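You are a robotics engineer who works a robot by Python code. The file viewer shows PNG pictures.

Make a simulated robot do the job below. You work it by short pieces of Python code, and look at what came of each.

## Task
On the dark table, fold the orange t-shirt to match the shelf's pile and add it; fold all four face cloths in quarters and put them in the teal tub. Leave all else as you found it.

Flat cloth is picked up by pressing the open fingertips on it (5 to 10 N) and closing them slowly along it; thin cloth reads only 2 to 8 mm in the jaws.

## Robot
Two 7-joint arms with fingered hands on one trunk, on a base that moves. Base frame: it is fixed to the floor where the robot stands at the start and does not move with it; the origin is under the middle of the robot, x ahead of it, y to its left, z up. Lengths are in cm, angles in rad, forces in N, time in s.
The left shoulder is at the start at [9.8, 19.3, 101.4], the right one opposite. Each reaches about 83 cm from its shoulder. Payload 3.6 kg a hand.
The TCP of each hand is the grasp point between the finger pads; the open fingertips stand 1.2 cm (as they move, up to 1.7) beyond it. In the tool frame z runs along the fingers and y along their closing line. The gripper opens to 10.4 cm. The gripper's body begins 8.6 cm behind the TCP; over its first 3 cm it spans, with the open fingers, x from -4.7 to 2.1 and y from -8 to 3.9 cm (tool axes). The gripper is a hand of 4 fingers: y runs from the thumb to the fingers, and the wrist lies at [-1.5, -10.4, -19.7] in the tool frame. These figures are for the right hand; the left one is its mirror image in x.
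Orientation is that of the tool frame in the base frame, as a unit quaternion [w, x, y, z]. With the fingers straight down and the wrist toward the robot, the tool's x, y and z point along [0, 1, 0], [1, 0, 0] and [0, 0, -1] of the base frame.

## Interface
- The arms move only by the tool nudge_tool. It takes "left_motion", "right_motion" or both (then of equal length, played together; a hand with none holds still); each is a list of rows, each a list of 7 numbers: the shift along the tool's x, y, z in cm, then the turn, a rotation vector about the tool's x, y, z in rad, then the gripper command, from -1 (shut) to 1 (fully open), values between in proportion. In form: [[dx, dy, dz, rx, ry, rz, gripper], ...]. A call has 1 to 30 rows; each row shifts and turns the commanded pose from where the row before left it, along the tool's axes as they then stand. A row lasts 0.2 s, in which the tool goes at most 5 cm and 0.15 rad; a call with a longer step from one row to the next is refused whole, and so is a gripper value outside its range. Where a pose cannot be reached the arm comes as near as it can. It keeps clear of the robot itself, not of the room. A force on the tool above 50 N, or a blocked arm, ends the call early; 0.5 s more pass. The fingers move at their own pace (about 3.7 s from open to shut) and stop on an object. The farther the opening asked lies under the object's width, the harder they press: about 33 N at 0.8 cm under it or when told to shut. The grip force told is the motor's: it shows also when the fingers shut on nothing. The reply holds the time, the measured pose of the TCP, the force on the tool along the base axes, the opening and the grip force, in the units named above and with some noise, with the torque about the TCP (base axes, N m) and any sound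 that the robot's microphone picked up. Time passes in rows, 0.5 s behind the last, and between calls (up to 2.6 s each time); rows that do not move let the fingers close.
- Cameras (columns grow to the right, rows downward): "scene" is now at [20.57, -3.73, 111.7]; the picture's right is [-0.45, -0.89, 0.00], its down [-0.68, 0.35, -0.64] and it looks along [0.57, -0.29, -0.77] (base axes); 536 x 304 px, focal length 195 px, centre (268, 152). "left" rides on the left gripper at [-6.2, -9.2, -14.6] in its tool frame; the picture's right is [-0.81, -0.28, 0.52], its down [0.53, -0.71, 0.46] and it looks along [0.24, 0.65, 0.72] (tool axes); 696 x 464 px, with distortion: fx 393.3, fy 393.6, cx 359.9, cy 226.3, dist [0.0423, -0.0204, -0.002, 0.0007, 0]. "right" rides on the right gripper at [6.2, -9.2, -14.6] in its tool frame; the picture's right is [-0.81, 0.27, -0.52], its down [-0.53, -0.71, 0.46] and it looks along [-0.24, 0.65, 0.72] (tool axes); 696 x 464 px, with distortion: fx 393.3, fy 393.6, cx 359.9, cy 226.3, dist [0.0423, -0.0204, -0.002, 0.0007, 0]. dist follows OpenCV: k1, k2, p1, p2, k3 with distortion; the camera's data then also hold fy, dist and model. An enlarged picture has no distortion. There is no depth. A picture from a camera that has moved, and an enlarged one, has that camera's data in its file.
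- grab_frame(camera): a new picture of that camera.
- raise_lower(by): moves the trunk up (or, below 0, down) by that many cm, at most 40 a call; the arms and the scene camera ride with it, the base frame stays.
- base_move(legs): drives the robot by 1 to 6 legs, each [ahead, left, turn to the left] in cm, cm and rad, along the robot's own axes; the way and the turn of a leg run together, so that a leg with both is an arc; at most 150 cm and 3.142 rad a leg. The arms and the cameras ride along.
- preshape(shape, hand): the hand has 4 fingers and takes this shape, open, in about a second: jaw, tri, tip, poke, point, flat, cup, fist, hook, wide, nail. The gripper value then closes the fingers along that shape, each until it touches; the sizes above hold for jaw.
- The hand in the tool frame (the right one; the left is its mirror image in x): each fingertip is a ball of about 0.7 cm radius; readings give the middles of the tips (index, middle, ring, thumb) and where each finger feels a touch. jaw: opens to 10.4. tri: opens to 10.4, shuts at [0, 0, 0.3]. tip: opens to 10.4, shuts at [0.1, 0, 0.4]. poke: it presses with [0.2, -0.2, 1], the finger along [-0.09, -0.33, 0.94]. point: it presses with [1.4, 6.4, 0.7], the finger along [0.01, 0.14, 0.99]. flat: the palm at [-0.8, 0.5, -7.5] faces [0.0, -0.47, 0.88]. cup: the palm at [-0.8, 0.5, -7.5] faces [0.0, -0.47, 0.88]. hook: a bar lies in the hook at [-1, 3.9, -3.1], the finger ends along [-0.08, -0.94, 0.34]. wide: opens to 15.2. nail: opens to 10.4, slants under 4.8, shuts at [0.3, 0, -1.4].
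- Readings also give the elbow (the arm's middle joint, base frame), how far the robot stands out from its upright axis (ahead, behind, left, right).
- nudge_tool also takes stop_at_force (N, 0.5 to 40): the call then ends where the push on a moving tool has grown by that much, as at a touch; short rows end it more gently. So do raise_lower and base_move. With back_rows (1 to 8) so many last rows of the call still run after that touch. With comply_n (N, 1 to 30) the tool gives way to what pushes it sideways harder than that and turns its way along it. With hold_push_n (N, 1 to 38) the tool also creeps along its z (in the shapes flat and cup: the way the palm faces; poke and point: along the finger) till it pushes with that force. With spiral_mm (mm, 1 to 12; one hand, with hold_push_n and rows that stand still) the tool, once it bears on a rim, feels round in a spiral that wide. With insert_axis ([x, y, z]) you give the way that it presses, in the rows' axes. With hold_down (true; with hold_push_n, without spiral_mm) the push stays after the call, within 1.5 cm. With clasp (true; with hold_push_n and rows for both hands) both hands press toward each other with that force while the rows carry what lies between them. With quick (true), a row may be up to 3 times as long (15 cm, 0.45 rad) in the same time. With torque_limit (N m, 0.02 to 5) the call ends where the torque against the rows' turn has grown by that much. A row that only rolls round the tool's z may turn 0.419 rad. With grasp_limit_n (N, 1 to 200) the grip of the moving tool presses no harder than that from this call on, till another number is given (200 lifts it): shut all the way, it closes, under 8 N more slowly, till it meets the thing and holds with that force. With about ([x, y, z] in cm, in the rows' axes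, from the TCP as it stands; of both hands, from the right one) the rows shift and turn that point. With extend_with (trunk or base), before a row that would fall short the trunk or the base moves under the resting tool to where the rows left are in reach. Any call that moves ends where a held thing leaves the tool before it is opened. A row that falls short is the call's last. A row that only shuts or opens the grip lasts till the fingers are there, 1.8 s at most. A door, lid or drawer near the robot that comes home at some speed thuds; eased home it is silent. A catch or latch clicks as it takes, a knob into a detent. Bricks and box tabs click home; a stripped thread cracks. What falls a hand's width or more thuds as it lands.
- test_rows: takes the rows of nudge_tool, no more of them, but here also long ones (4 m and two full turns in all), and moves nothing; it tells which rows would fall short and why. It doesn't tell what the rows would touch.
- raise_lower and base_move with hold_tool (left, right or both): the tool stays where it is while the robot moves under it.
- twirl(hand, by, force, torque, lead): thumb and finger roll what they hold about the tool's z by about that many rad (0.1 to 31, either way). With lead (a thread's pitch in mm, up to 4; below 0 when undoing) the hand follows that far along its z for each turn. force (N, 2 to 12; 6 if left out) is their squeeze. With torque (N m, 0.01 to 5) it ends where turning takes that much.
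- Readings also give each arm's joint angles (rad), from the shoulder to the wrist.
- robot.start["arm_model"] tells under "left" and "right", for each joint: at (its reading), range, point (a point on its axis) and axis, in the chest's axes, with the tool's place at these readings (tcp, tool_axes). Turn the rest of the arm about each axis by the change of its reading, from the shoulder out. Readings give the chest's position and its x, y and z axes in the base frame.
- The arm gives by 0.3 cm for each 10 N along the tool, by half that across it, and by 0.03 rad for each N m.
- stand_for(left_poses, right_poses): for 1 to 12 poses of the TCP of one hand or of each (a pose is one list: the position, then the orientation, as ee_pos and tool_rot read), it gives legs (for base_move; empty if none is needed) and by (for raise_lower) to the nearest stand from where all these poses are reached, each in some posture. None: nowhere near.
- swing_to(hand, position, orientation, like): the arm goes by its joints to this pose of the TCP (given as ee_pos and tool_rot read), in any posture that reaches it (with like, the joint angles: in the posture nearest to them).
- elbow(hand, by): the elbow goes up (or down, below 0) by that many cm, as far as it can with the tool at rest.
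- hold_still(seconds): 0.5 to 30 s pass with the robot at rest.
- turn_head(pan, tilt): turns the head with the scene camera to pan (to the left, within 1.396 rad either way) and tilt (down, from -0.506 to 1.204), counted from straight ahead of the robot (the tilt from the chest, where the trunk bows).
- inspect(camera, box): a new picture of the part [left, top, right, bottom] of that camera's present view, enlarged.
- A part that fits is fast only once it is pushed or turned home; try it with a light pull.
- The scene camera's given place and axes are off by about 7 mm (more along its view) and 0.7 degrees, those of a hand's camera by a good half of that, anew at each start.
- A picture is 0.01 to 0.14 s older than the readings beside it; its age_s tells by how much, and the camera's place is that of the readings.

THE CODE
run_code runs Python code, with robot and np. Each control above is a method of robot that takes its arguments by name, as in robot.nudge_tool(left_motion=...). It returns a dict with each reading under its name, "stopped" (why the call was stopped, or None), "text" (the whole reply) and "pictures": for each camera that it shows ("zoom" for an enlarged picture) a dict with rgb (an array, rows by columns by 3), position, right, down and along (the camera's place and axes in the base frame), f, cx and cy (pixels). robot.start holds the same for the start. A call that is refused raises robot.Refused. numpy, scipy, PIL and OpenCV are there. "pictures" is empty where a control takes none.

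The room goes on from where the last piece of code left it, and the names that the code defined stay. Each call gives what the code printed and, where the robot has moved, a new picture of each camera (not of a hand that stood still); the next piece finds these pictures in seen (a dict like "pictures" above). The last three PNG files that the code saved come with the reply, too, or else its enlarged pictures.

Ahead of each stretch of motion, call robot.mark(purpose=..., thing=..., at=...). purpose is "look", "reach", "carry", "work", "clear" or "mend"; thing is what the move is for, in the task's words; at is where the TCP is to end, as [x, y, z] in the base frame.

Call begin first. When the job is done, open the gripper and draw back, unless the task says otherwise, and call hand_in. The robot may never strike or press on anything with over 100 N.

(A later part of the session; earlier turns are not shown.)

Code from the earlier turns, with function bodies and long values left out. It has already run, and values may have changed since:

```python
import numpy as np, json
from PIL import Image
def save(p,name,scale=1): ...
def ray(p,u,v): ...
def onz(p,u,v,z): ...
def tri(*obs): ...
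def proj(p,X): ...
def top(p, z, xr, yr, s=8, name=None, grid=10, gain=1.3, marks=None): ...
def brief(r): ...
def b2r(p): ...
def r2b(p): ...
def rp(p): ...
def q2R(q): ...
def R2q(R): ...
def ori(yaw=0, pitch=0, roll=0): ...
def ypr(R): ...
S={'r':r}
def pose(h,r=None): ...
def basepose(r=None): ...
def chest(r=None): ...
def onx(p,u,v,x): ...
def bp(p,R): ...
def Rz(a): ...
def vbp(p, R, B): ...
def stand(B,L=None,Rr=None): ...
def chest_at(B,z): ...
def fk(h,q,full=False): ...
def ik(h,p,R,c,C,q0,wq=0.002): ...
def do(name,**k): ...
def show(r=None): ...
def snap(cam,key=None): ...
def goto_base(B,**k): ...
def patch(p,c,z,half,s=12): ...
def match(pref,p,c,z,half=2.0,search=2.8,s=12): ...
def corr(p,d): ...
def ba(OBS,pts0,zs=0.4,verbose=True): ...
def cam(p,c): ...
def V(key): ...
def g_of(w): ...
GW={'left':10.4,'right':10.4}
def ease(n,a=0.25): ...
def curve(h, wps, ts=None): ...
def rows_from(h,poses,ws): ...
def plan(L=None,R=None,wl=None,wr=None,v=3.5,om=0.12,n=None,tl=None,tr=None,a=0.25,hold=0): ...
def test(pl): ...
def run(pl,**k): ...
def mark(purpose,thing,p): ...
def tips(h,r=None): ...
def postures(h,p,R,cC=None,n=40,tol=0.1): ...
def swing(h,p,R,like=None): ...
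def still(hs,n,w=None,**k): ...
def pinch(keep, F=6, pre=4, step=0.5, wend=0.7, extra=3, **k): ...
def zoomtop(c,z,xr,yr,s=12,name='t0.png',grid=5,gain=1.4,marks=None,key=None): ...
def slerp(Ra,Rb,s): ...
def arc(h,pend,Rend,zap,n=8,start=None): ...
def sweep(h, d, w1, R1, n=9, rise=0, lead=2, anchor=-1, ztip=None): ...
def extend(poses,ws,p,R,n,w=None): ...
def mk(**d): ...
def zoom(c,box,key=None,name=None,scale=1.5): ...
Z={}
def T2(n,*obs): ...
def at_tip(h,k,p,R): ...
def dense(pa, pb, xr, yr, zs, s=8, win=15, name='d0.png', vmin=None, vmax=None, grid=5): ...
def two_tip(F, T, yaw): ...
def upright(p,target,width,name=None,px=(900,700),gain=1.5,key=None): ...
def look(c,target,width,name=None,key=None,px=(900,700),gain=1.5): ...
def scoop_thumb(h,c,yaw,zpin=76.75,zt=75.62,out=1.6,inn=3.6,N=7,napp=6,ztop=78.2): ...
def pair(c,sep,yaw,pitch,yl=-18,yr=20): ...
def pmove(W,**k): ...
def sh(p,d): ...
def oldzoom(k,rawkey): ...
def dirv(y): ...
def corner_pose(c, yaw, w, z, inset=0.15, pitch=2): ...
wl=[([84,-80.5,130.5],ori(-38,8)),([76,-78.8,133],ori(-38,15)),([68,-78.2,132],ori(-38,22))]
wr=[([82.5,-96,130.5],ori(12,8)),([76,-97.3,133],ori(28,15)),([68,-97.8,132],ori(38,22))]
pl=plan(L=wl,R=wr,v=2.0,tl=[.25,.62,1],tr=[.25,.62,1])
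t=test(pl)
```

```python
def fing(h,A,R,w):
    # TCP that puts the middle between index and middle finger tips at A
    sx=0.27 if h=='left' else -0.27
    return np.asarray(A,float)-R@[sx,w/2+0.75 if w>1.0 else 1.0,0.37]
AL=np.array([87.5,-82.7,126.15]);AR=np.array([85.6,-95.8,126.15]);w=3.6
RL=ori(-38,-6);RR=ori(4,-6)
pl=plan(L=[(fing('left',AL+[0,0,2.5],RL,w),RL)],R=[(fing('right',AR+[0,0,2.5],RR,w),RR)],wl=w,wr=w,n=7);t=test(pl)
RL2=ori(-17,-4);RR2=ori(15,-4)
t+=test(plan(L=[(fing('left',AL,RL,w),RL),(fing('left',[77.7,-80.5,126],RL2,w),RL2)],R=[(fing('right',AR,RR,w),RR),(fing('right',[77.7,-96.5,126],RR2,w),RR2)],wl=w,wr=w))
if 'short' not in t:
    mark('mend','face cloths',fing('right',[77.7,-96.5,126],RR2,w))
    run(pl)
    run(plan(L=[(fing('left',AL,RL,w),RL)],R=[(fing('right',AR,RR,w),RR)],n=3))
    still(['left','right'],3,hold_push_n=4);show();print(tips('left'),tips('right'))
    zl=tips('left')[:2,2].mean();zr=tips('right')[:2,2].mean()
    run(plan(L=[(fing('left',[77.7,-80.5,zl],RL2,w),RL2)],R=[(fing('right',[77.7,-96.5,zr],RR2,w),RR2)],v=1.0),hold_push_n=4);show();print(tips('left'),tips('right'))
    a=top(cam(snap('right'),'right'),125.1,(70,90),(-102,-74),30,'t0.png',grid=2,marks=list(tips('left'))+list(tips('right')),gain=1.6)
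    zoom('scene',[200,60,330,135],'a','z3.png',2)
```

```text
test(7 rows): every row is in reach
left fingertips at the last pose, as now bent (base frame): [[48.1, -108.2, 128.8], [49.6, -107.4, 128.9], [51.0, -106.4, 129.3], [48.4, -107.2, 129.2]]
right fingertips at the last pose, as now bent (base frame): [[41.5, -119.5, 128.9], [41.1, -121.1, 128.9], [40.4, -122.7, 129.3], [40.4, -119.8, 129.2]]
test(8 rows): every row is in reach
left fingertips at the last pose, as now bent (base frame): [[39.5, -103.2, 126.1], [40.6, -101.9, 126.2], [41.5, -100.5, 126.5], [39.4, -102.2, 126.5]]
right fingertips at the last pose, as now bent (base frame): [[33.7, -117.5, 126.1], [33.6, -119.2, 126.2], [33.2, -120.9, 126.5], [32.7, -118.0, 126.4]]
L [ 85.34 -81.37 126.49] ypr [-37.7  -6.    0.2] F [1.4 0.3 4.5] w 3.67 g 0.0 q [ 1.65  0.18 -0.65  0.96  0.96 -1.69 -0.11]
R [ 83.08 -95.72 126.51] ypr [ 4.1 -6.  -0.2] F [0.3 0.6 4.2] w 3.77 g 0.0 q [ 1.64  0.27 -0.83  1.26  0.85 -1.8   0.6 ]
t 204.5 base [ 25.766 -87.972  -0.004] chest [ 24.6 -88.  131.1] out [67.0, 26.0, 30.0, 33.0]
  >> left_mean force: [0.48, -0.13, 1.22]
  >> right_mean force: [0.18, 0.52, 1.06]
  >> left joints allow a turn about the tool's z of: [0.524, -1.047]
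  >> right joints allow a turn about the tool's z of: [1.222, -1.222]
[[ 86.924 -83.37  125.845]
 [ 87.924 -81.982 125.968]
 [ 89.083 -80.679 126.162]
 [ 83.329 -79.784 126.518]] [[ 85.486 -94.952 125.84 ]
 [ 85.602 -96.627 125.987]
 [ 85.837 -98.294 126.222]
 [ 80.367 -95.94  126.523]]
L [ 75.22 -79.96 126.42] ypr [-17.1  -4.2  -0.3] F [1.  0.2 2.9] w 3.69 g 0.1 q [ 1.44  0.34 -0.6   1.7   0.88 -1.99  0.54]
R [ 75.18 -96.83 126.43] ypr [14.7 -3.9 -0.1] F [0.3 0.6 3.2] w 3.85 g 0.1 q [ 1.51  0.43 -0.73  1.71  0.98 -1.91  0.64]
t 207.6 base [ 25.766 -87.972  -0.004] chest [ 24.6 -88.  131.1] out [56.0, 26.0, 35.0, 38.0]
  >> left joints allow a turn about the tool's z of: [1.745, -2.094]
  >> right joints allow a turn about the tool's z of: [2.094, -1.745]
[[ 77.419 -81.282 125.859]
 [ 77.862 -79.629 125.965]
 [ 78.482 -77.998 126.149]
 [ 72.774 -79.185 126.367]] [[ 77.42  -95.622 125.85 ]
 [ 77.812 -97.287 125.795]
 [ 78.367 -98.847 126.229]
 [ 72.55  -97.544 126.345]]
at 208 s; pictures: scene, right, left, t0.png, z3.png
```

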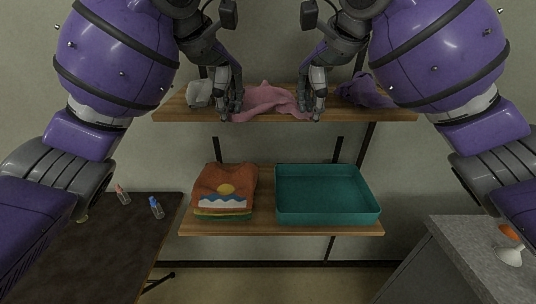

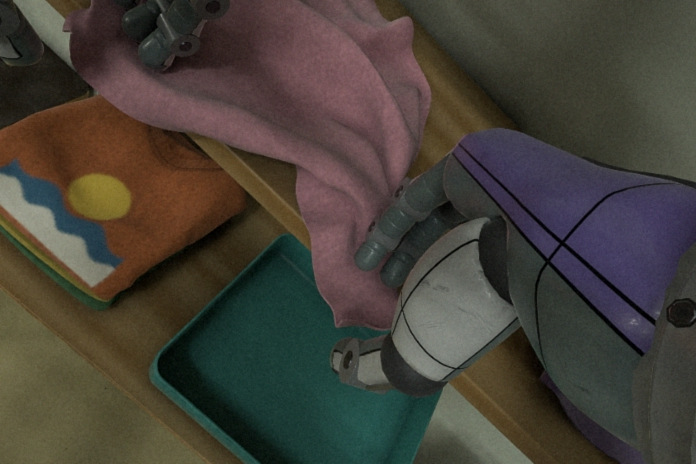

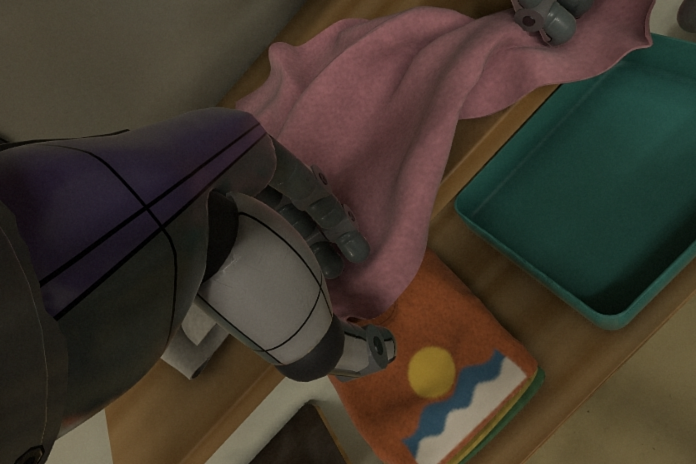

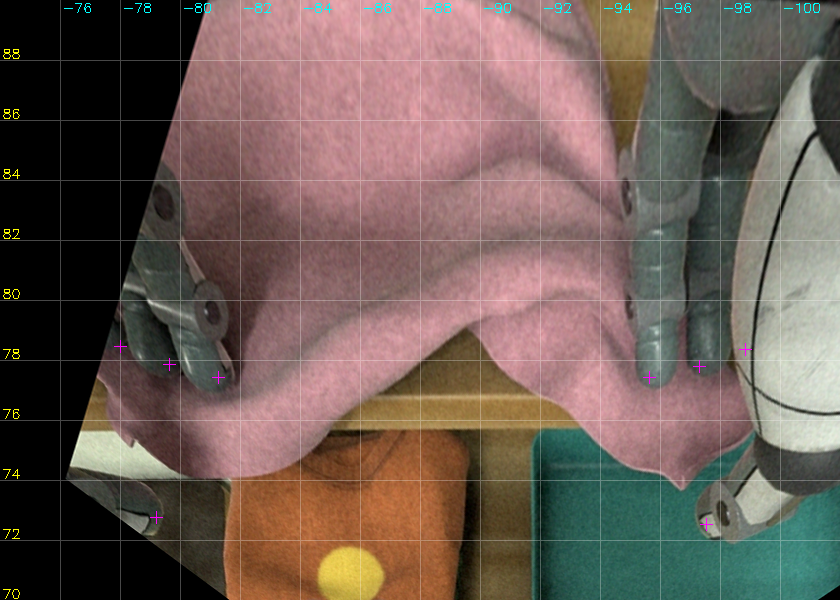

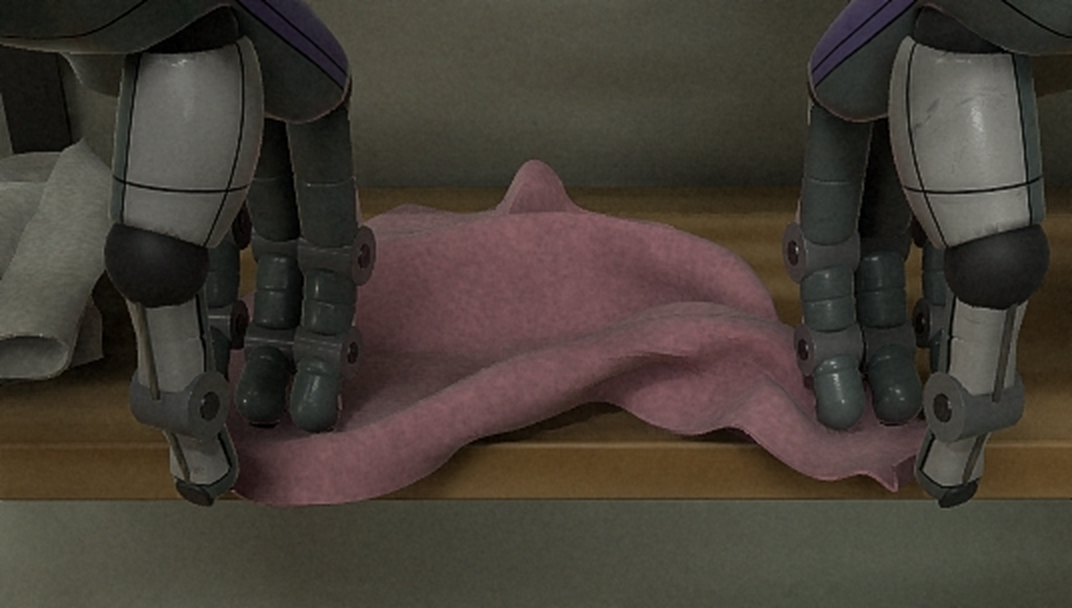

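```python
def edge_grasp(h,yaw,npiv=7,pmax=38,lift=0.25):
    A=tips(h)[:2].mean(0)+[0,0,-0.03];p0=ypr(pose(h)[1])[1];y0=ypr(pose(h)[1])[0];w=GW[h];poses=[];ws=[]
    for s in ease(npiv):
        R=ori(y0+(yaw-y0)*s,p0+(pmax-p0)*s);poses.append((fing(h,A,R,w),R));ws.append(w)
    n=int(np.ceil((w-1.3)/0.5))
    for i in range(1,n+1):
        wi=w-(w-1.3)*i/n;R=ori(yaw,pmax);poses.append((fing(h,A,R,wi),R));ws.append(wi)
    for pit,dz in ((31,0.05),(24,0.15),(20,lift),(20,lift)):
        R=ori(yaw,pit);poses.append((fing(h,A+[-0.1,0,dz],R,0.5),R));ws.append(0)
    return poses,ws
pl=mk(left=edge_grasp('left',-22),right=edge_grasp('right',15));t=test(pl)
if 'short' not in t:
    mark('reach','face cloths',pose('right')[0])
    r=run(pl,grasp_limit_n=16);show();print(r['left_fingertips'],r['right_fingertips'])
    zoom('scene',[200,60,330,135],'a','z3.png',2)
    zoom('left',[280,190,520,400],'c','z1.png',1.1);zoom('right',[240,190,470,400],'d','z2.png',1.1)
```

```text
test(16 rows): every row is in reach
left fingertips at the last pose, as now bent (base frame): [[42.0, -105.3, 126.5], [43.1, -104.1, 126.6], [44.3, -102.9, 126.9], [38.9, -101.5, 124.9]]
right fingertips at the last pose, as now bent (base frame): [[37.0, -117.9, 126.4], [36.8, -119.6, 126.4], [36.6, -121.2, 126.8], [32.1, -117.9, 124.7]]
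L [ 76.38 -80.25 126.12] ypr [-22.2  19.7   0.5] F [ 0.2  0.1 -0.1] w 0.0 g 0.1 q [ 1.26  0.55 -0.61  2.03  0.78 -1.58  0.56]
R [ 76.34 -96.49 126.04] ypr [15.2 19.5  0.3] F [-0.9 -0.8  3.8] w 0.0 g 15.9 q [ 1.33  0.59 -0.72  2.05  0.74 -1.6   0.73]
t 211.3 base [ 25.757 -87.976  -0.004] chest [ 24.6 -88.  131.1] out [55.0, 26.0, 41.0, 42.0]
  >> left joints allow a turn about the tool's z of: [3.316, -2.793]
  >> right joints allow a turn about the tool's z of: [2.269, -3.491]
[[-0.54, 0.54, 0.55], [1.05, 0.58, 0.39], [2.8, -0.13, 0.02], [0.01, -0.93, 0.45]] [[0.66, 0.35, 0.39], [-1.12, 0.86, 0.44], [-2.73, -0.06, 0.01], [-0.04, -0.78, 0.57]]
at 212 s; pictures: scene, right, left, z3.png, z1.png, z2.png
```

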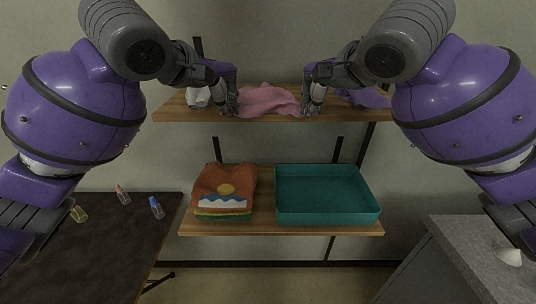

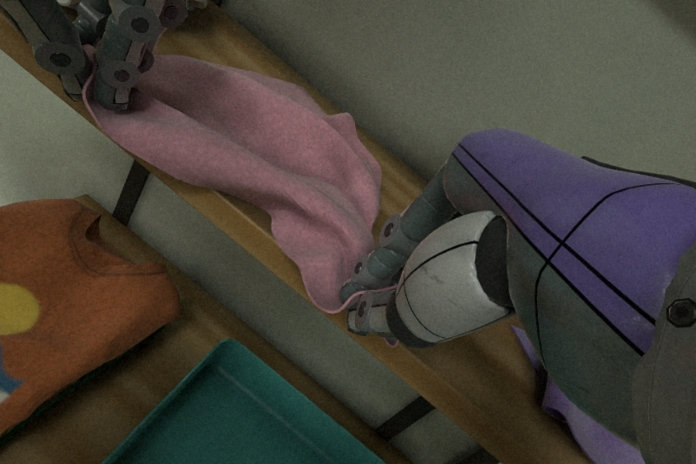

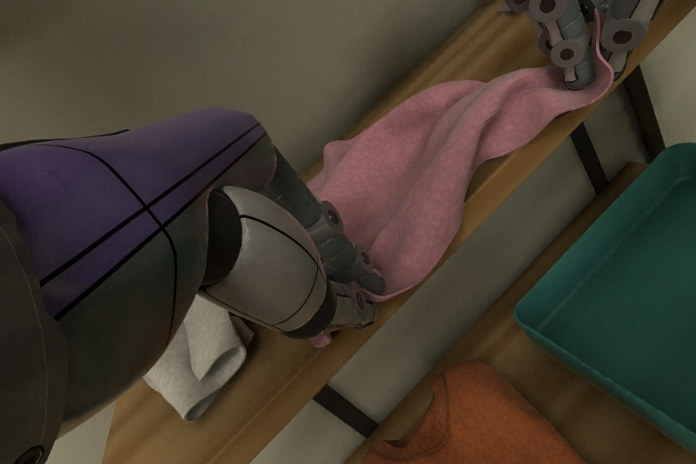

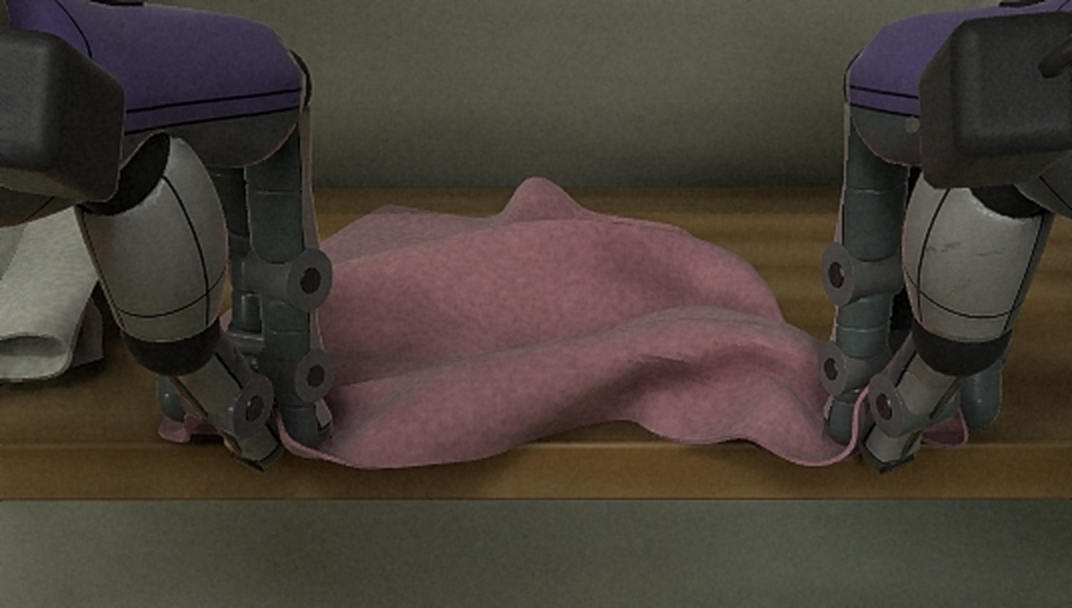

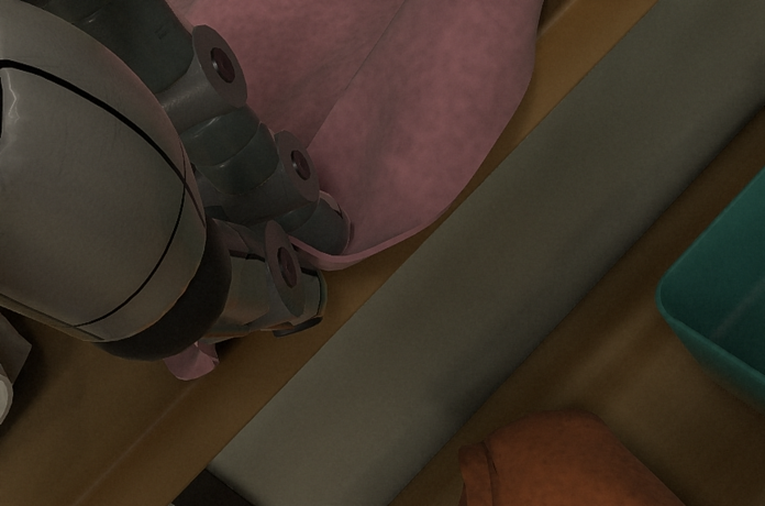

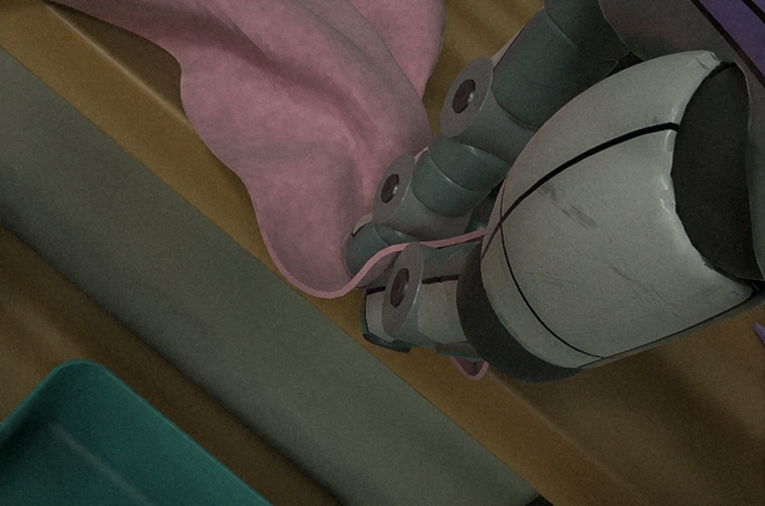

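```python
r=still(['left'],3,w=0,grasp_limit_n=22);show();print(r['left_fingertips'],r['right_fingertips'])
```

```text
L [ 76.38 -80.26 126.18] ypr [-22.3  19.9   0.5] F [ 0.2 -0.4  2.5] w 0.0 g 21.9 q [ 1.26  0.55 -0.61  2.03  0.78 -1.58  0.56]
R [ 76.39 -96.51 126.12] ypr [15.2 19.6  0.3] F [ 0.6 -1.   5.1] w 0.0 g 16.4 q [ 1.33  0.59 -0.72  2.05  0.74 -1.6   0.73]
t 213.2 base [ 25.766 -87.972  -0.004] chest [ 24.6 -88.  131.1] out [54.0, 26.0, 41.0, 42.0]
  >> left_mean force: [-0.11, -0.24, 2.47]
  >> right_mean force: [0.15, -1.08, 5.01]
  >> left joints allow a turn about the tool's z of: [3.316, -2.793]
[[-0.49, 0.01, 0.41], [1.32, 0.38, 0.52], [2.8, -0.13, 0.02], [0.53, -0.63, 0.28]] [[0.67, 0.16, 0.38], [-1.14, 0.6, 0.46], [-2.73, -0.06, 0.01], [-0.11, -0.61, 0.3]]
at 213 s; pictures: scene
```

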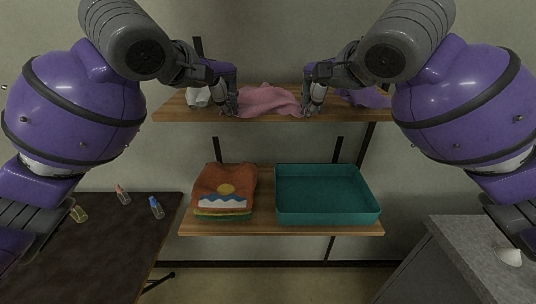

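```python
wl=[([75,-79.8,129.5],ori(-24,22)),([70.5,-78.9,132],ori(-28,25)),([66,-78.4,132],ori(-30,28))]
wr=[([75,-96.7,129.5],ori(18,22)),([70.5,-97.3,132],ori(27,25)),([66,-97.6,132],ori(32,28))]
pl=plan(L=wl,R=wr,v=1.5,tl=[.28,.65,1],tr=[.28,.65,1]);t=test(pl)
if 'short' not in t:
    mark('carry','face cloths',[66,-97.6,132])
    run(pl);show()
    zoom('scene',[170,0,370,190],'a','z3.png',2)
```

```text
test(14 rows): every row is in reach
left fingertips at the last pose, as now bent (base frame): [[31.4, -98.0, 131.6], [33.1, -97.2, 131.6], [33.8, -95.7, 131.8], [31.8, -96.9, 131.3]]
right fingertips at the last pose, as now bent (base frame): [[24.7, -114.4, 131.5], [25.4, -116.2, 131.7], [24.9, -118.0, 131.8], [24.1, -115.4, 131.2]]
L [ 66.02 -78.54 131.83] ypr [-29.7  27.9  -0.4] F [ 0.3 -3.9 -0.1] w 0.0 g 22.2 q [ 1.24  0.68 -0.36  2.39  1.03 -1.66  0.65]
R [ 66.   -97.41 131.81] ypr [31.9 27.9 -0. ] F [-0.   2.7  1.1] w 0.0 g 15.5 q [ 1.28  0.78 -0.45  2.37  1.1  -1.53  0.66]
t 216.5 base [ 25.766 -87.972  -0.004] chest [ 24.6 -88.  131.1] out [44.0, 26.0, 45.0, 48.0]
  >> left joints allow a turn about the tool's z of: [3.84, -2.094]
  >> right joints allow a turn about the tool's z of: [2.094, -3.665]
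at 217 s; pictures: scene, right, left, z3.png
```

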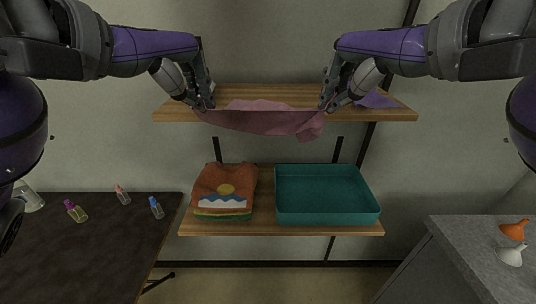

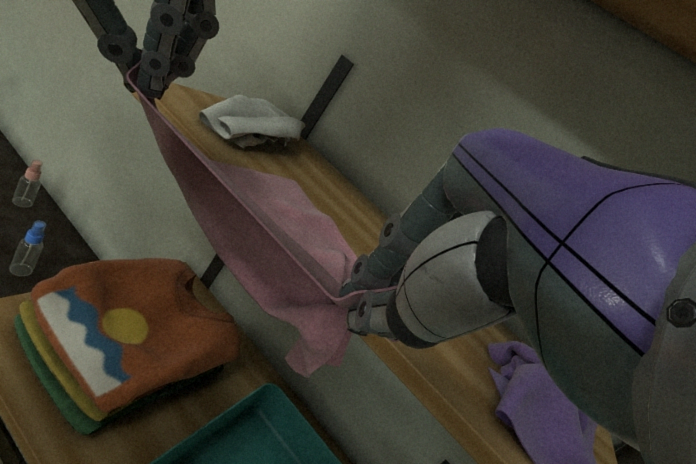

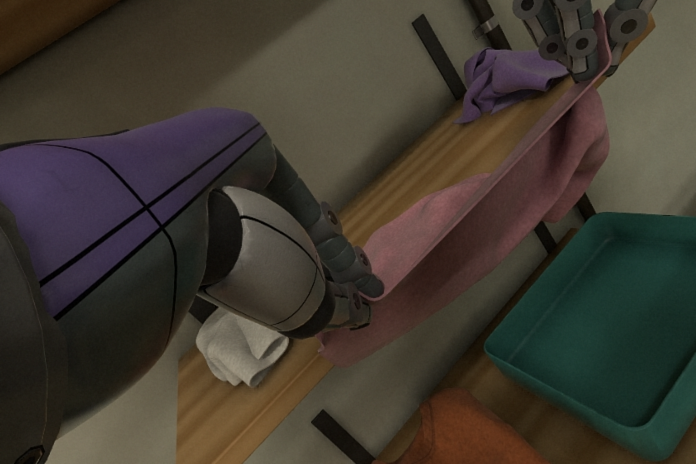

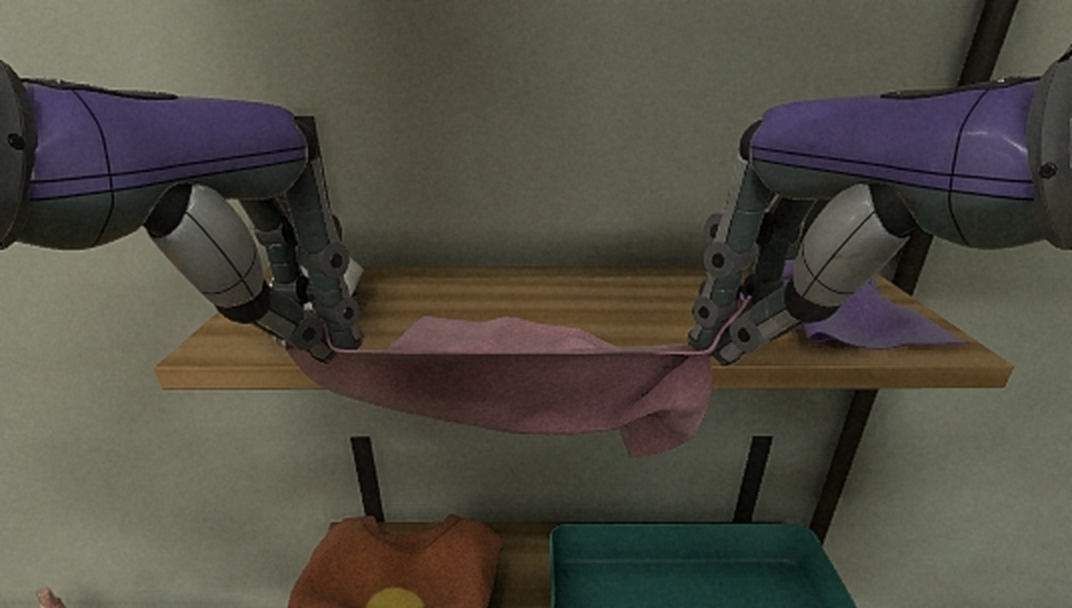

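```python
run(plan(L=[([66,-78.8,131.8],ori(-30,28))],R=[([66,-97.2,131.8],ori(32,28))],n=2))
mark('carry','face cloths',[55,-3,78])
r=do('base_move',legs=[[-12.5,20,0],[0,75,0]]);show()
do('turn_head',pan=0,tilt=0.85)
```

```text
L [ 52.97  17.48 131.81] ypr [-29.3  28.1  -0.2] F [-0.  -1.2  0. ] w 0.0 g 22.1 q [ 1.23  0.68 -0.37  2.39  1.03 -1.65  0.64]
R [ 53.19  -1.08 131.76] ypr [32.5 27.8 -0.1] F [-0.2  0.4  1.1] w 0.0 g 16.2 q [ 1.28  0.77 -0.45  2.37  1.09 -1.53  0.66]
t 226.2 base [12.782  8.044  0.013] chest [ 11.7   7.7 131.1] out [44.0, 26.0, 45.0, 48.0]
at 228 s; pictures: scene, right, left
```

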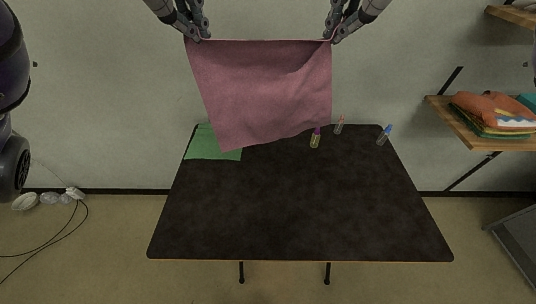

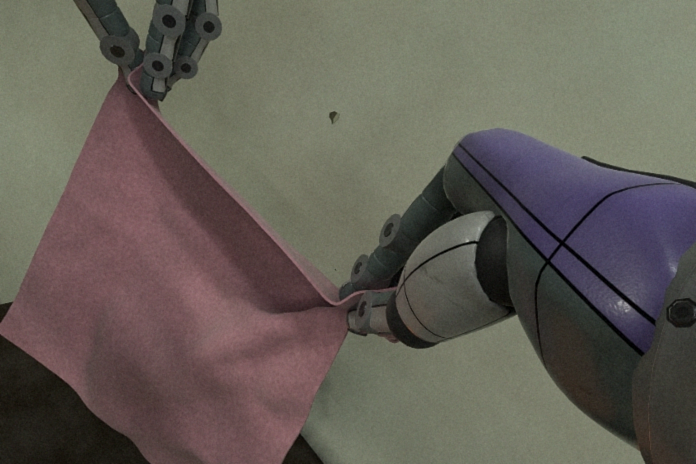

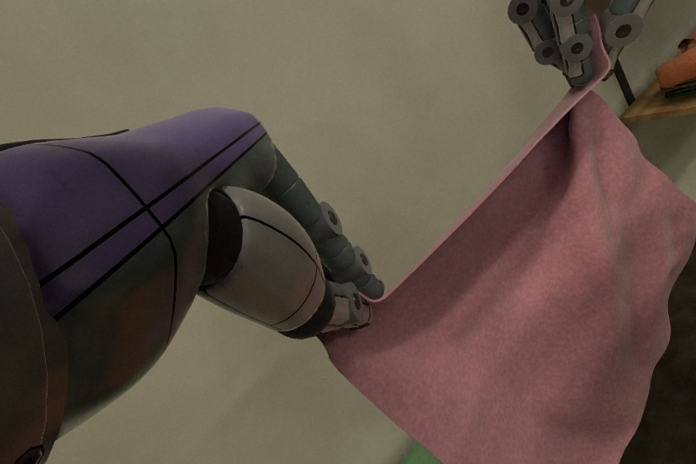

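```python
zoom('scene',[160,20,360,170],'a','z1.png',1.8);H0=(pose('left')[0]+pose('right')[0])/2
do('raise_lower',by=-9)
pl=pmove([pair([66,5,113],18.5,0,28,-30,32),pair([75,3,102],18.5,0,28,-30,32)],v=2.8);t=test(pl)
if 'short' not in t:
    run(pl);show()
    zoom('scene',[210,40,350,170],'b','z2.png',1.8);H1=(pose('left')[0]+pose('right')[0])/2
```

```text
test(15 rows): every row is in reach
left fingertips at the last pose, as now bent (base frame): [[73.9, -17.3, 101.6], [75.6, -16.5, 101.6], [76.4, -15.1, 101.8], [74.4, -16.3, 101.3]]
right fingertips at the last pose, as now bent (base frame): [[67.5, -33.3, 101.7], [68.2, -35.0, 101.9], [67.7, -36.8, 102.0], [66.9, -34.3, 101.4]]
L [ 75.09  12.26 101.93] ypr [-30.3  28.    0.3] F [ 0.2 -0.9  0.2] w 0.0 g 21.7 q [ 1.1   0.46 -0.67  1.73  0.59 -0.9   0.24]
R [ 75.18  -6.24 101.89] ypr [32.1 27.9 -0.1] F [-0.1  0.1  1.1] w 0.0 g 16.1 q [ 1.03  0.68 -0.54  1.72  0.92 -0.81 -0.  ]
t 233.2 base [12.78   8.022  0.013] chest [ 16.1   7.6 124.6] out [66.0, 26.0, 39.0, 46.0]
  >> left joints allow a turn about the tool's z of: [2.967, -2.443]
  >> right joints allow a turn about the tool's z of: [3.84, -2.793]
at 234 s; pictures: scene, right, left, z1.png, z2.png
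```

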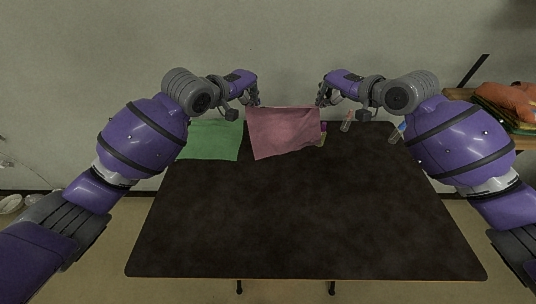

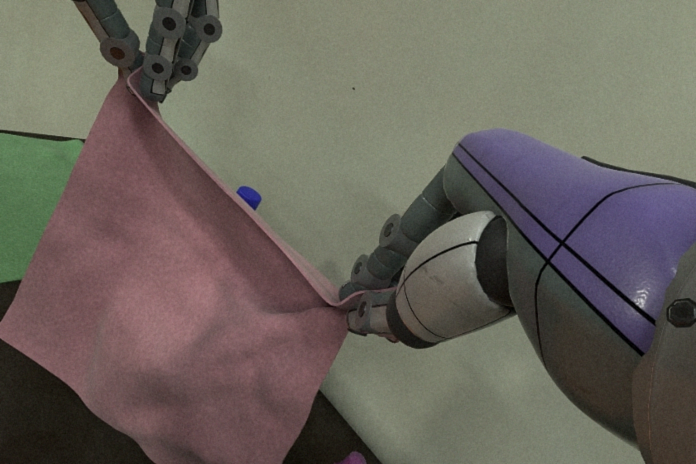

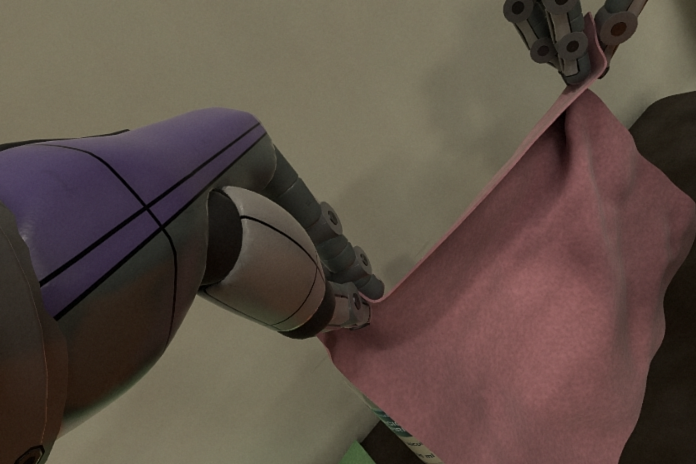

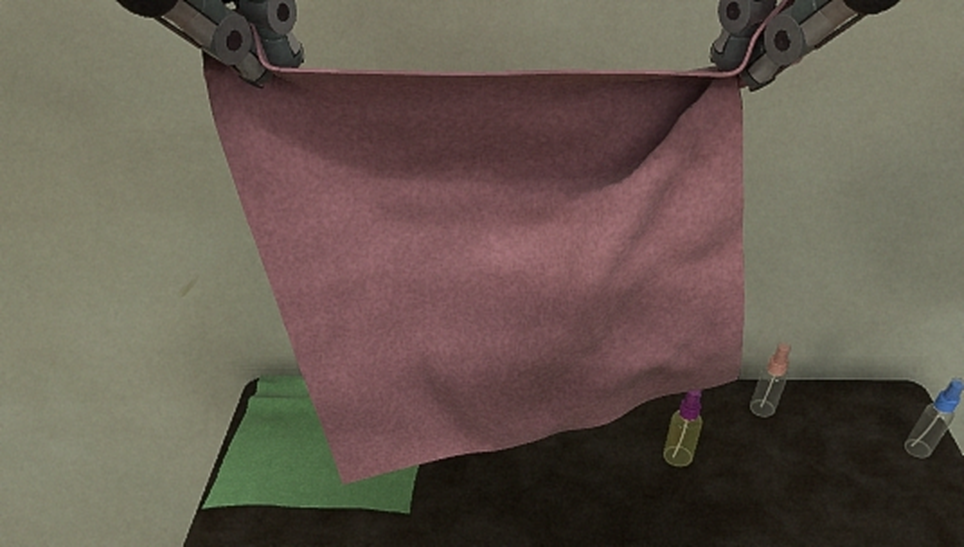

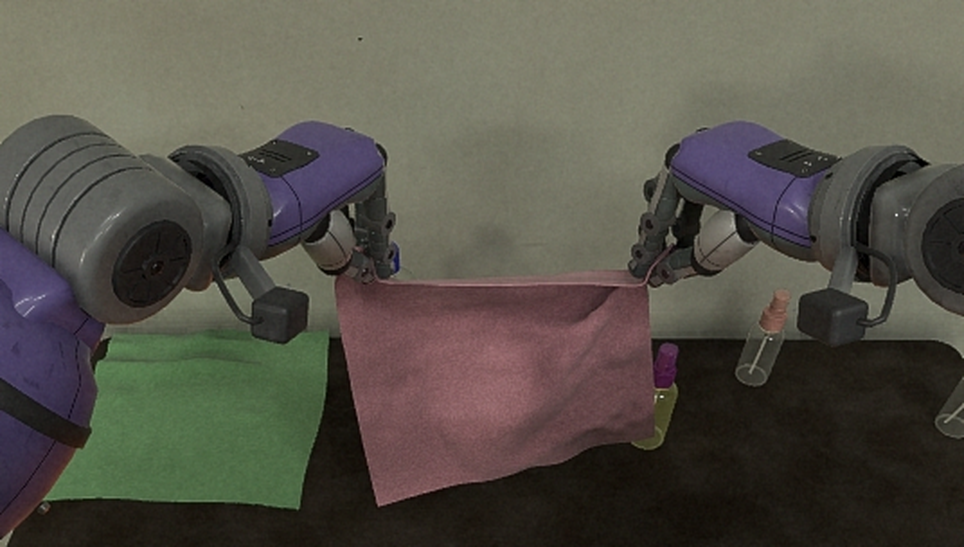

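```python
Z['a2']=sh(Z['a'],H0);Z['b2']=sh(Z['b'],H1)
T2('BL',('a2',344,484,1.8),('b2',379,505,1.8));T2('BR',('a2',741,379,1.8),('b2',655,440,1.8))
W=[pair([74,3,98],18.5,0,28,-30,32),pair([70.5,3,93.5],18.5,0,30,-30,32),pair([64,3,87.5],18.5,0,32,-30,32),pair([57,3,81.5],18.5,0,35,-30,32),pair([52,3,78],18.5,0,37,-30,32),pair([49.5,3,76.7],18.5,0,38,-30,32)]
pl=pmove(W,v=2.2,a=0.15);t=test(pl)
if 'short' not in t:
    run(pl);show()
    zoomtop('scene',75.2,(40,82),(-18,24),18)
```

```text
BL [ -2.88   9.77 -22.63] [0.0, 0.0]
BR [ -2.18 -12.2  -14.85] [0.12, 0.12]
test(20 rows): every row is in reach
left fingertips at the last pose, as now bent (base frame): [[50.2, -7.7, 76.4], [51.9, -7.0, 76.5], [52.6, -5.5, 76.6], [50.7, -6.8, 76.0]]
right fingertips at the last pose, as now bent (base frame): [[43.8, -23.7, 76.5], [44.4, -25.4, 76.7], [44.0, -27.2, 76.7], [43.2, -24.6, 76.1]]
L [49.48 12.21 76.61] ypr [-29.6  37.9  -0.3] F [ 0.2 -0.4  0.1] w 0.0 g 22.0 q [-0.02  0.37 -0.46  1.84 -0.09 -0.02  0.23]
R [49.53 -6.29 76.72] ypr [32.  38.2 -0.1] F [ 0.1 -1.5  1.4] w 0.0 g 15.8 q [-0.02  0.71 -0.47  1.82  0.53  0.18 -0.11]
t 238.2 base [12.78   8.022  0.013] chest [ 16.1   7.6 124.6] out [40.0, 26.0, 36.0, 46.0]
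  >> left joints allow a turn about the tool's z of: [1.92, -0.349]
  >> right joints allow a turn about the tool's z of: [0.698, -4.363]
at 238 s; pictures: scene, right, left, t0.png
```

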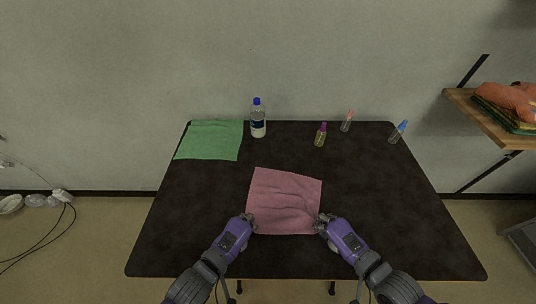

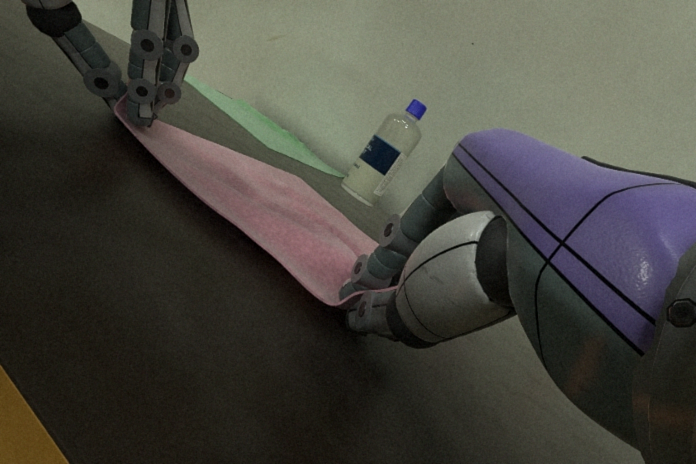

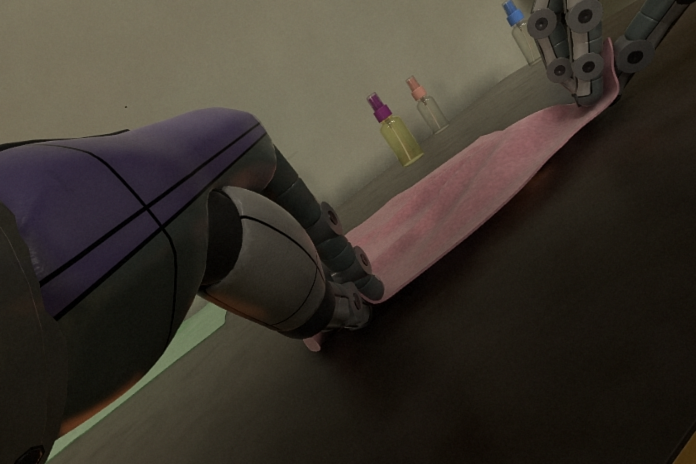

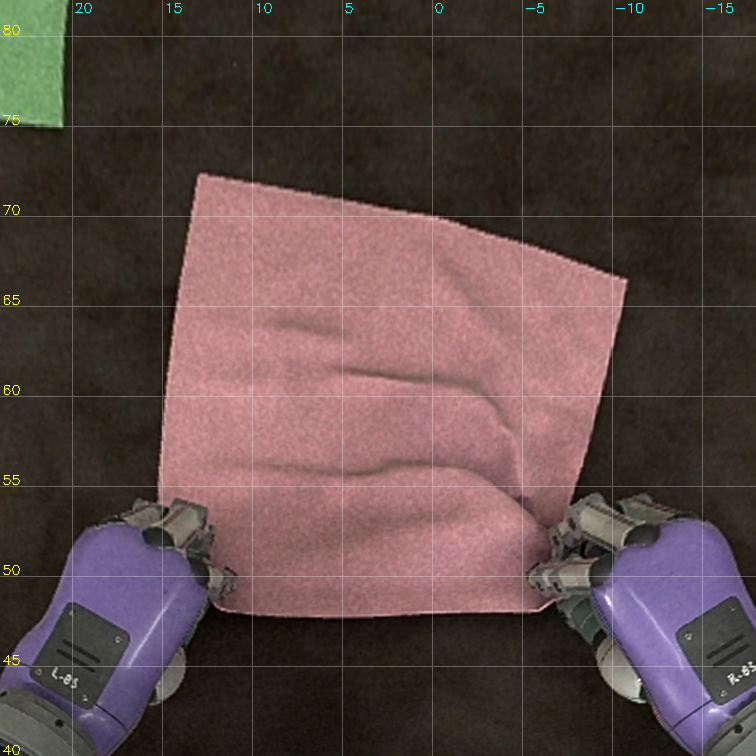

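```python
mark('clear','face cloths',[48,-16,84])
L=sweep('left',-dirv(-35)*4.5+[0,0,-0.1],5.0,ori(-30,36),n=12,lead=5,anchor=-1);Rr=sweep('right',-dirv(35)*4.5+[0,0,-0.1],5.0,ori(32,36),n=12,lead=5,anchor=-1)
L=extend(*L,[52,22,84],ori(-25,15),6);Rr=extend(*Rr,[50,-16,84],ori(25,15),6)
pl=mk(left=L,right=Rr);t=test(pl)
if 'short' not in t:
    run(pl);show()
    zoomtop('scene',75.2,(40,78),(-16,22),20)
    look('right',[52,-5,75.5],20,'z1.png','d');look('left',[51,11,75.5],20,'z2.png','c')
```

```text
test(18 rows): every row is in reach
left fingertips at the last pose, as now bent (base frame): [[56.1, 0.4, 83.7], [57.8, 1.3, 83.7], [58.5, 2.8, 84.0], [56.5, 1.5, 83.6]]
right fingertips at the last pose, as now bent (base frame): [[40.6, -32.9, 83.6], [41.0, -34.7, 83.7], [40.4, -36.4, 84.0], [39.8, -33.7, 83.5]]
L [51.95 22.01 84.03] ypr [-25.1  15.    0.1] F [-0.   0.1 -0.1] w 5.04 g 0.0 q [ 0.18  0.76 -0.42  2.23  0.27 -0.79  0.39]
R [ 50.   -16.01  84.04] ypr [25.1 14.8 -0.1] F [-0.3 -0.6  0.6] w 4.99 g 0.1 q [-0.15  0.85 -0.01  2.2   0.65 -0.6   0.07]
t 242.3 base [12.776  8.031  0.013] chest [ 16.1   7.6 124.6] out [45.0, 26.0, 48.0, 50.0]
  >> left joints allow a turn about the tool's z of: [4.887, -1.047]
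  >> right joints allow a turn about the tool's z of: [1.047, -0.349]
at 242 s; pictures: scene, right, left, t0.png, z1.png, z2.png
```

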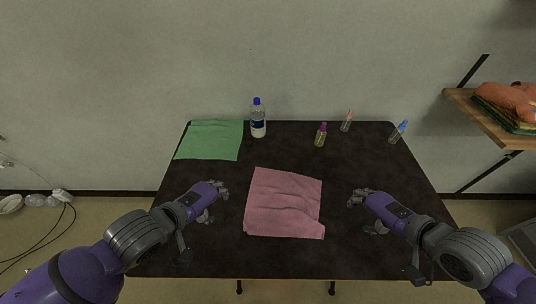

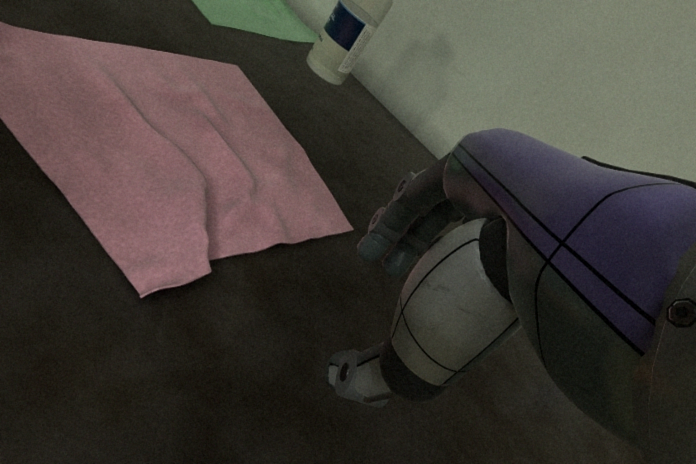

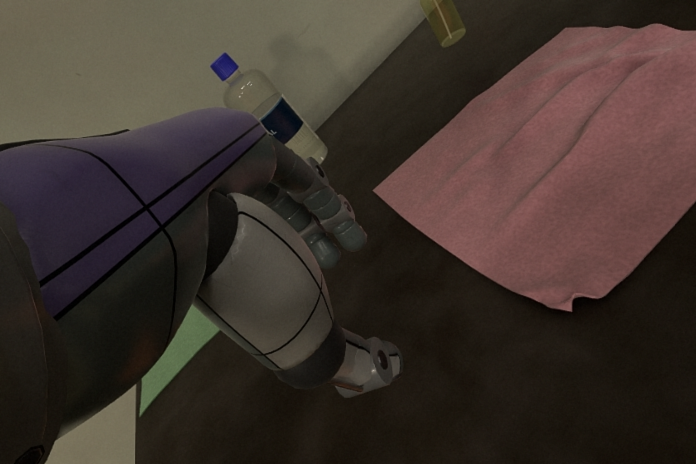

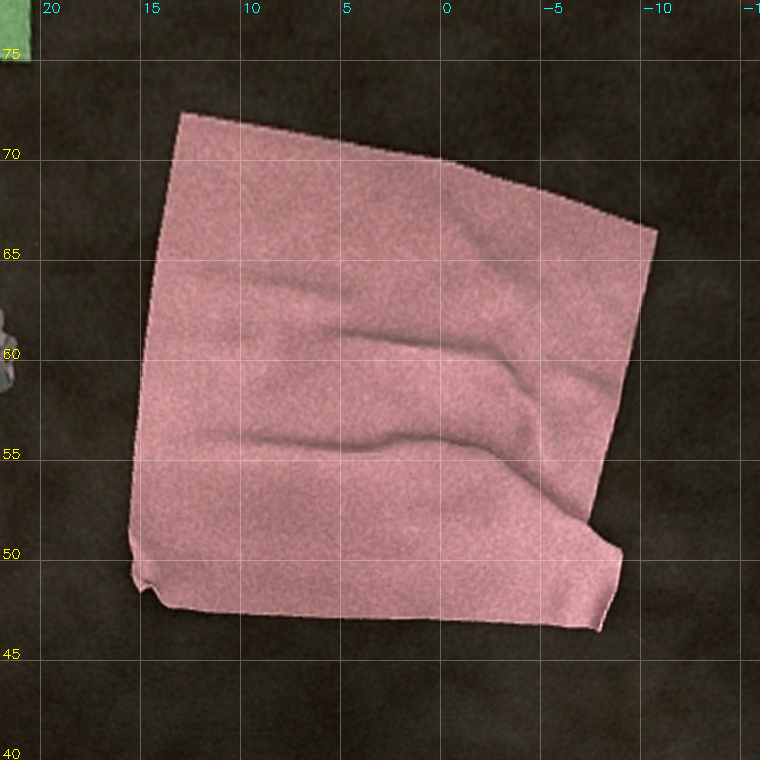

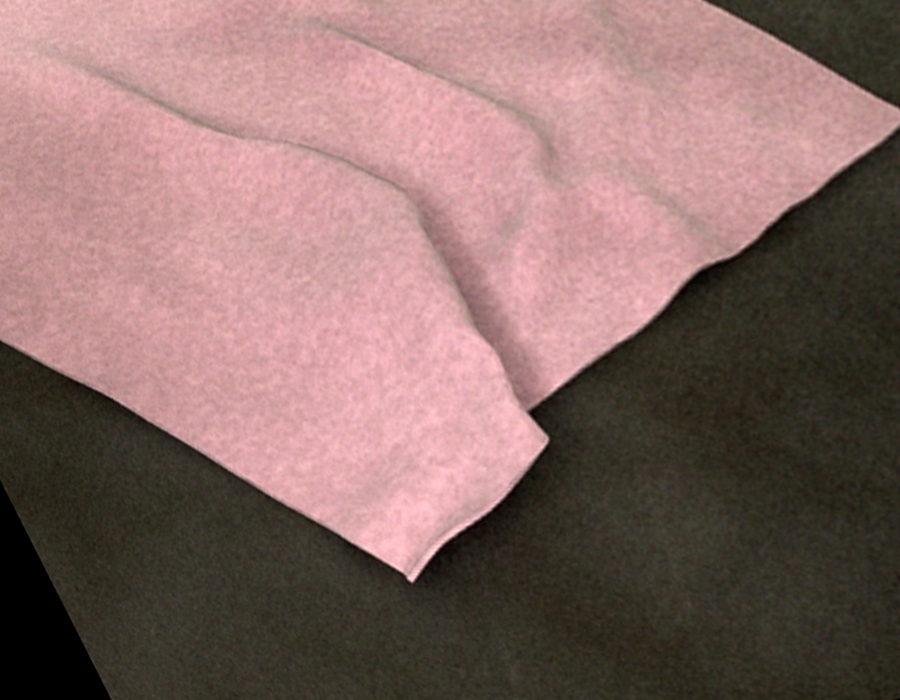

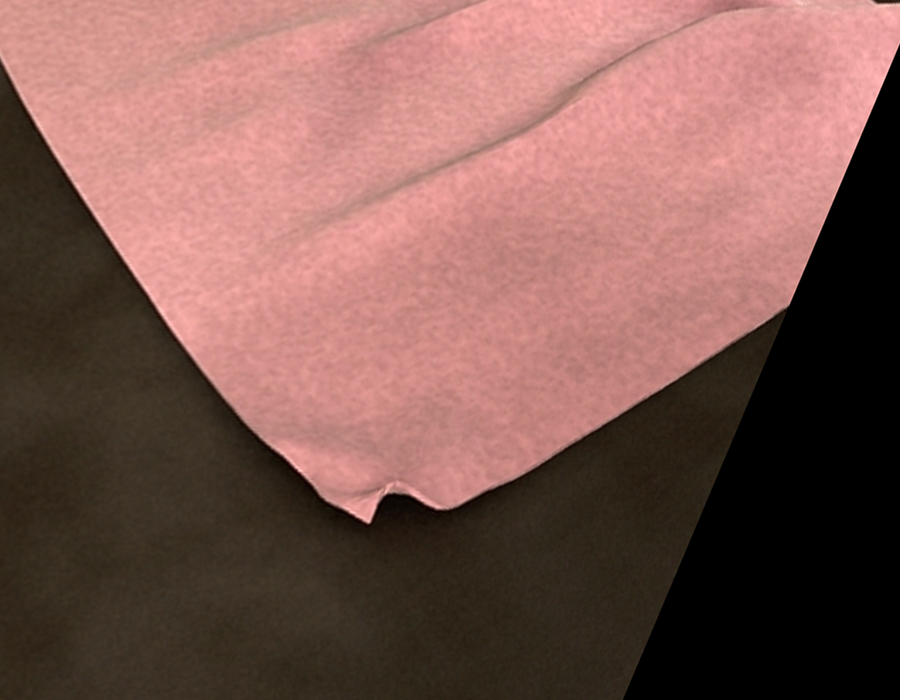

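```python
RR=ori(-6,1);pr=np.array([51.5,-5.7,76.6])
pl=plan(L=[([59,14.5,82],ori(-12,2))],R=[(pr+[0,-2,3],ori(0,4)),(pr,RR)],wl=5.4,wr=5.6,v=2.8);t=test(pl)
if 'short' not in t:
    mark('work','face cloths',pr)
    run(pl)
    rows=[[0,0,0,0,0,0,g_of(5.6)]]*4+[[0,0,0,0,0,0,g_of(5.6+0.5*i)] for i in range(1,10)]+[[0,0,0,0,0,0,g_of(10.1)]]
    do('nudge_tool',right_motion=rows,hold_push_n=4);GW['right']=10.1;show();print(tips('right'))
    run(plan(R=[([53,-7,79.5],ori(0,1)),([55,-9,82],ori(8,2))],wr=lambda s:10.1 if s<0.2 else 5.4,n=9));show()
    zoomtop('scene',75.2,(40,78),(-16,22),20)
    a=top(cam(snap('left'),'left'),75.1,(42,76),(-14,20),15,grid=2,marks=list(tips('left')),gain=1.3)
    b=top(cam(snap('right'),'right'),75.1,(42,76),(-14,20),15,grid=2,marks=list(tips('right')),gain=1.3)
    Image.fromarray(np.hstack([a,b])).save('t1.png')
```

```text
test(7 rows): every row is in reach
left fingertips at the last pose, as now bent (base frame): [[62.5, -11.1, 81.7], [63.4, -9.7, 81.9], [64.4, -8.3, 82.2], [57.4, -6.9, 81.6]]
right fingertips at the last pose, as now bent (base frame): [[48.7, -25.6, 76.2], [47.9, -27.1, 76.2], [47.2, -28.6, 76.6], [42.7, -23.1, 76.2]]
L [58.99 14.47 82.03] ypr [-12.1   2.3   0.1] F [ 0.2  0.3 -0.1] w 5.3 g 0.1 q [ 0.56  0.31 -0.59  1.93  0.08 -1.28  0.46]
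R [51.49 -5.58 76.09] ypr [-5.9  1.   0.3] F [-0.4  0.1  3.5] w 9.02 g 0.1 q [ 0.14  0.2  -0.33  2.04 -0.21 -1.17  0.54]
t 252.9 base [12.78   8.022  0.013] chest [ 16.1   7.6 124.6] out [53.0, 26.0, 34.0, 31.0]
  >> left_mean force: [0.22, 0.12, -0.02]
  >> right_mean force: [-0.15, 0.23, 3.69]
  >> right joints allow a turn about the tool's z of: [0.349, -4.538]
[[57.252 -5.585 75.874]
 [57.252 -7.273 75.707]
 [56.969 -8.985 76.045]
 [45.973 -4.987 75.813]]
L [59.   14.48 82.03] ypr [-12.1   2.3   0.1] F [ 0.1  0.1 -0.1] w 5.3 g 0.0 q [ 0.56  0.31 -0.59  1.93  0.08 -1.28  0.46]
R [55.01 -9.03 81.98] ypr [ 8.1  1.8 -0.4] F [-0.4  0.1 -0.1] w 5.33 g 0.0 q [ 0.28  0.41 -0.26  2.12  0.18 -1.25  0.31]
t 255.3 base [12.776  8.031  0.013] chest [ 16.1   7.6 124.6] out [53.0, 26.0, 34.0, 38.0]
  >> right joints allow a turn about the tool's z of: [0.873, -4.014]
at 255 s; pictures: scene, right, left, t0.png, t1.png
```

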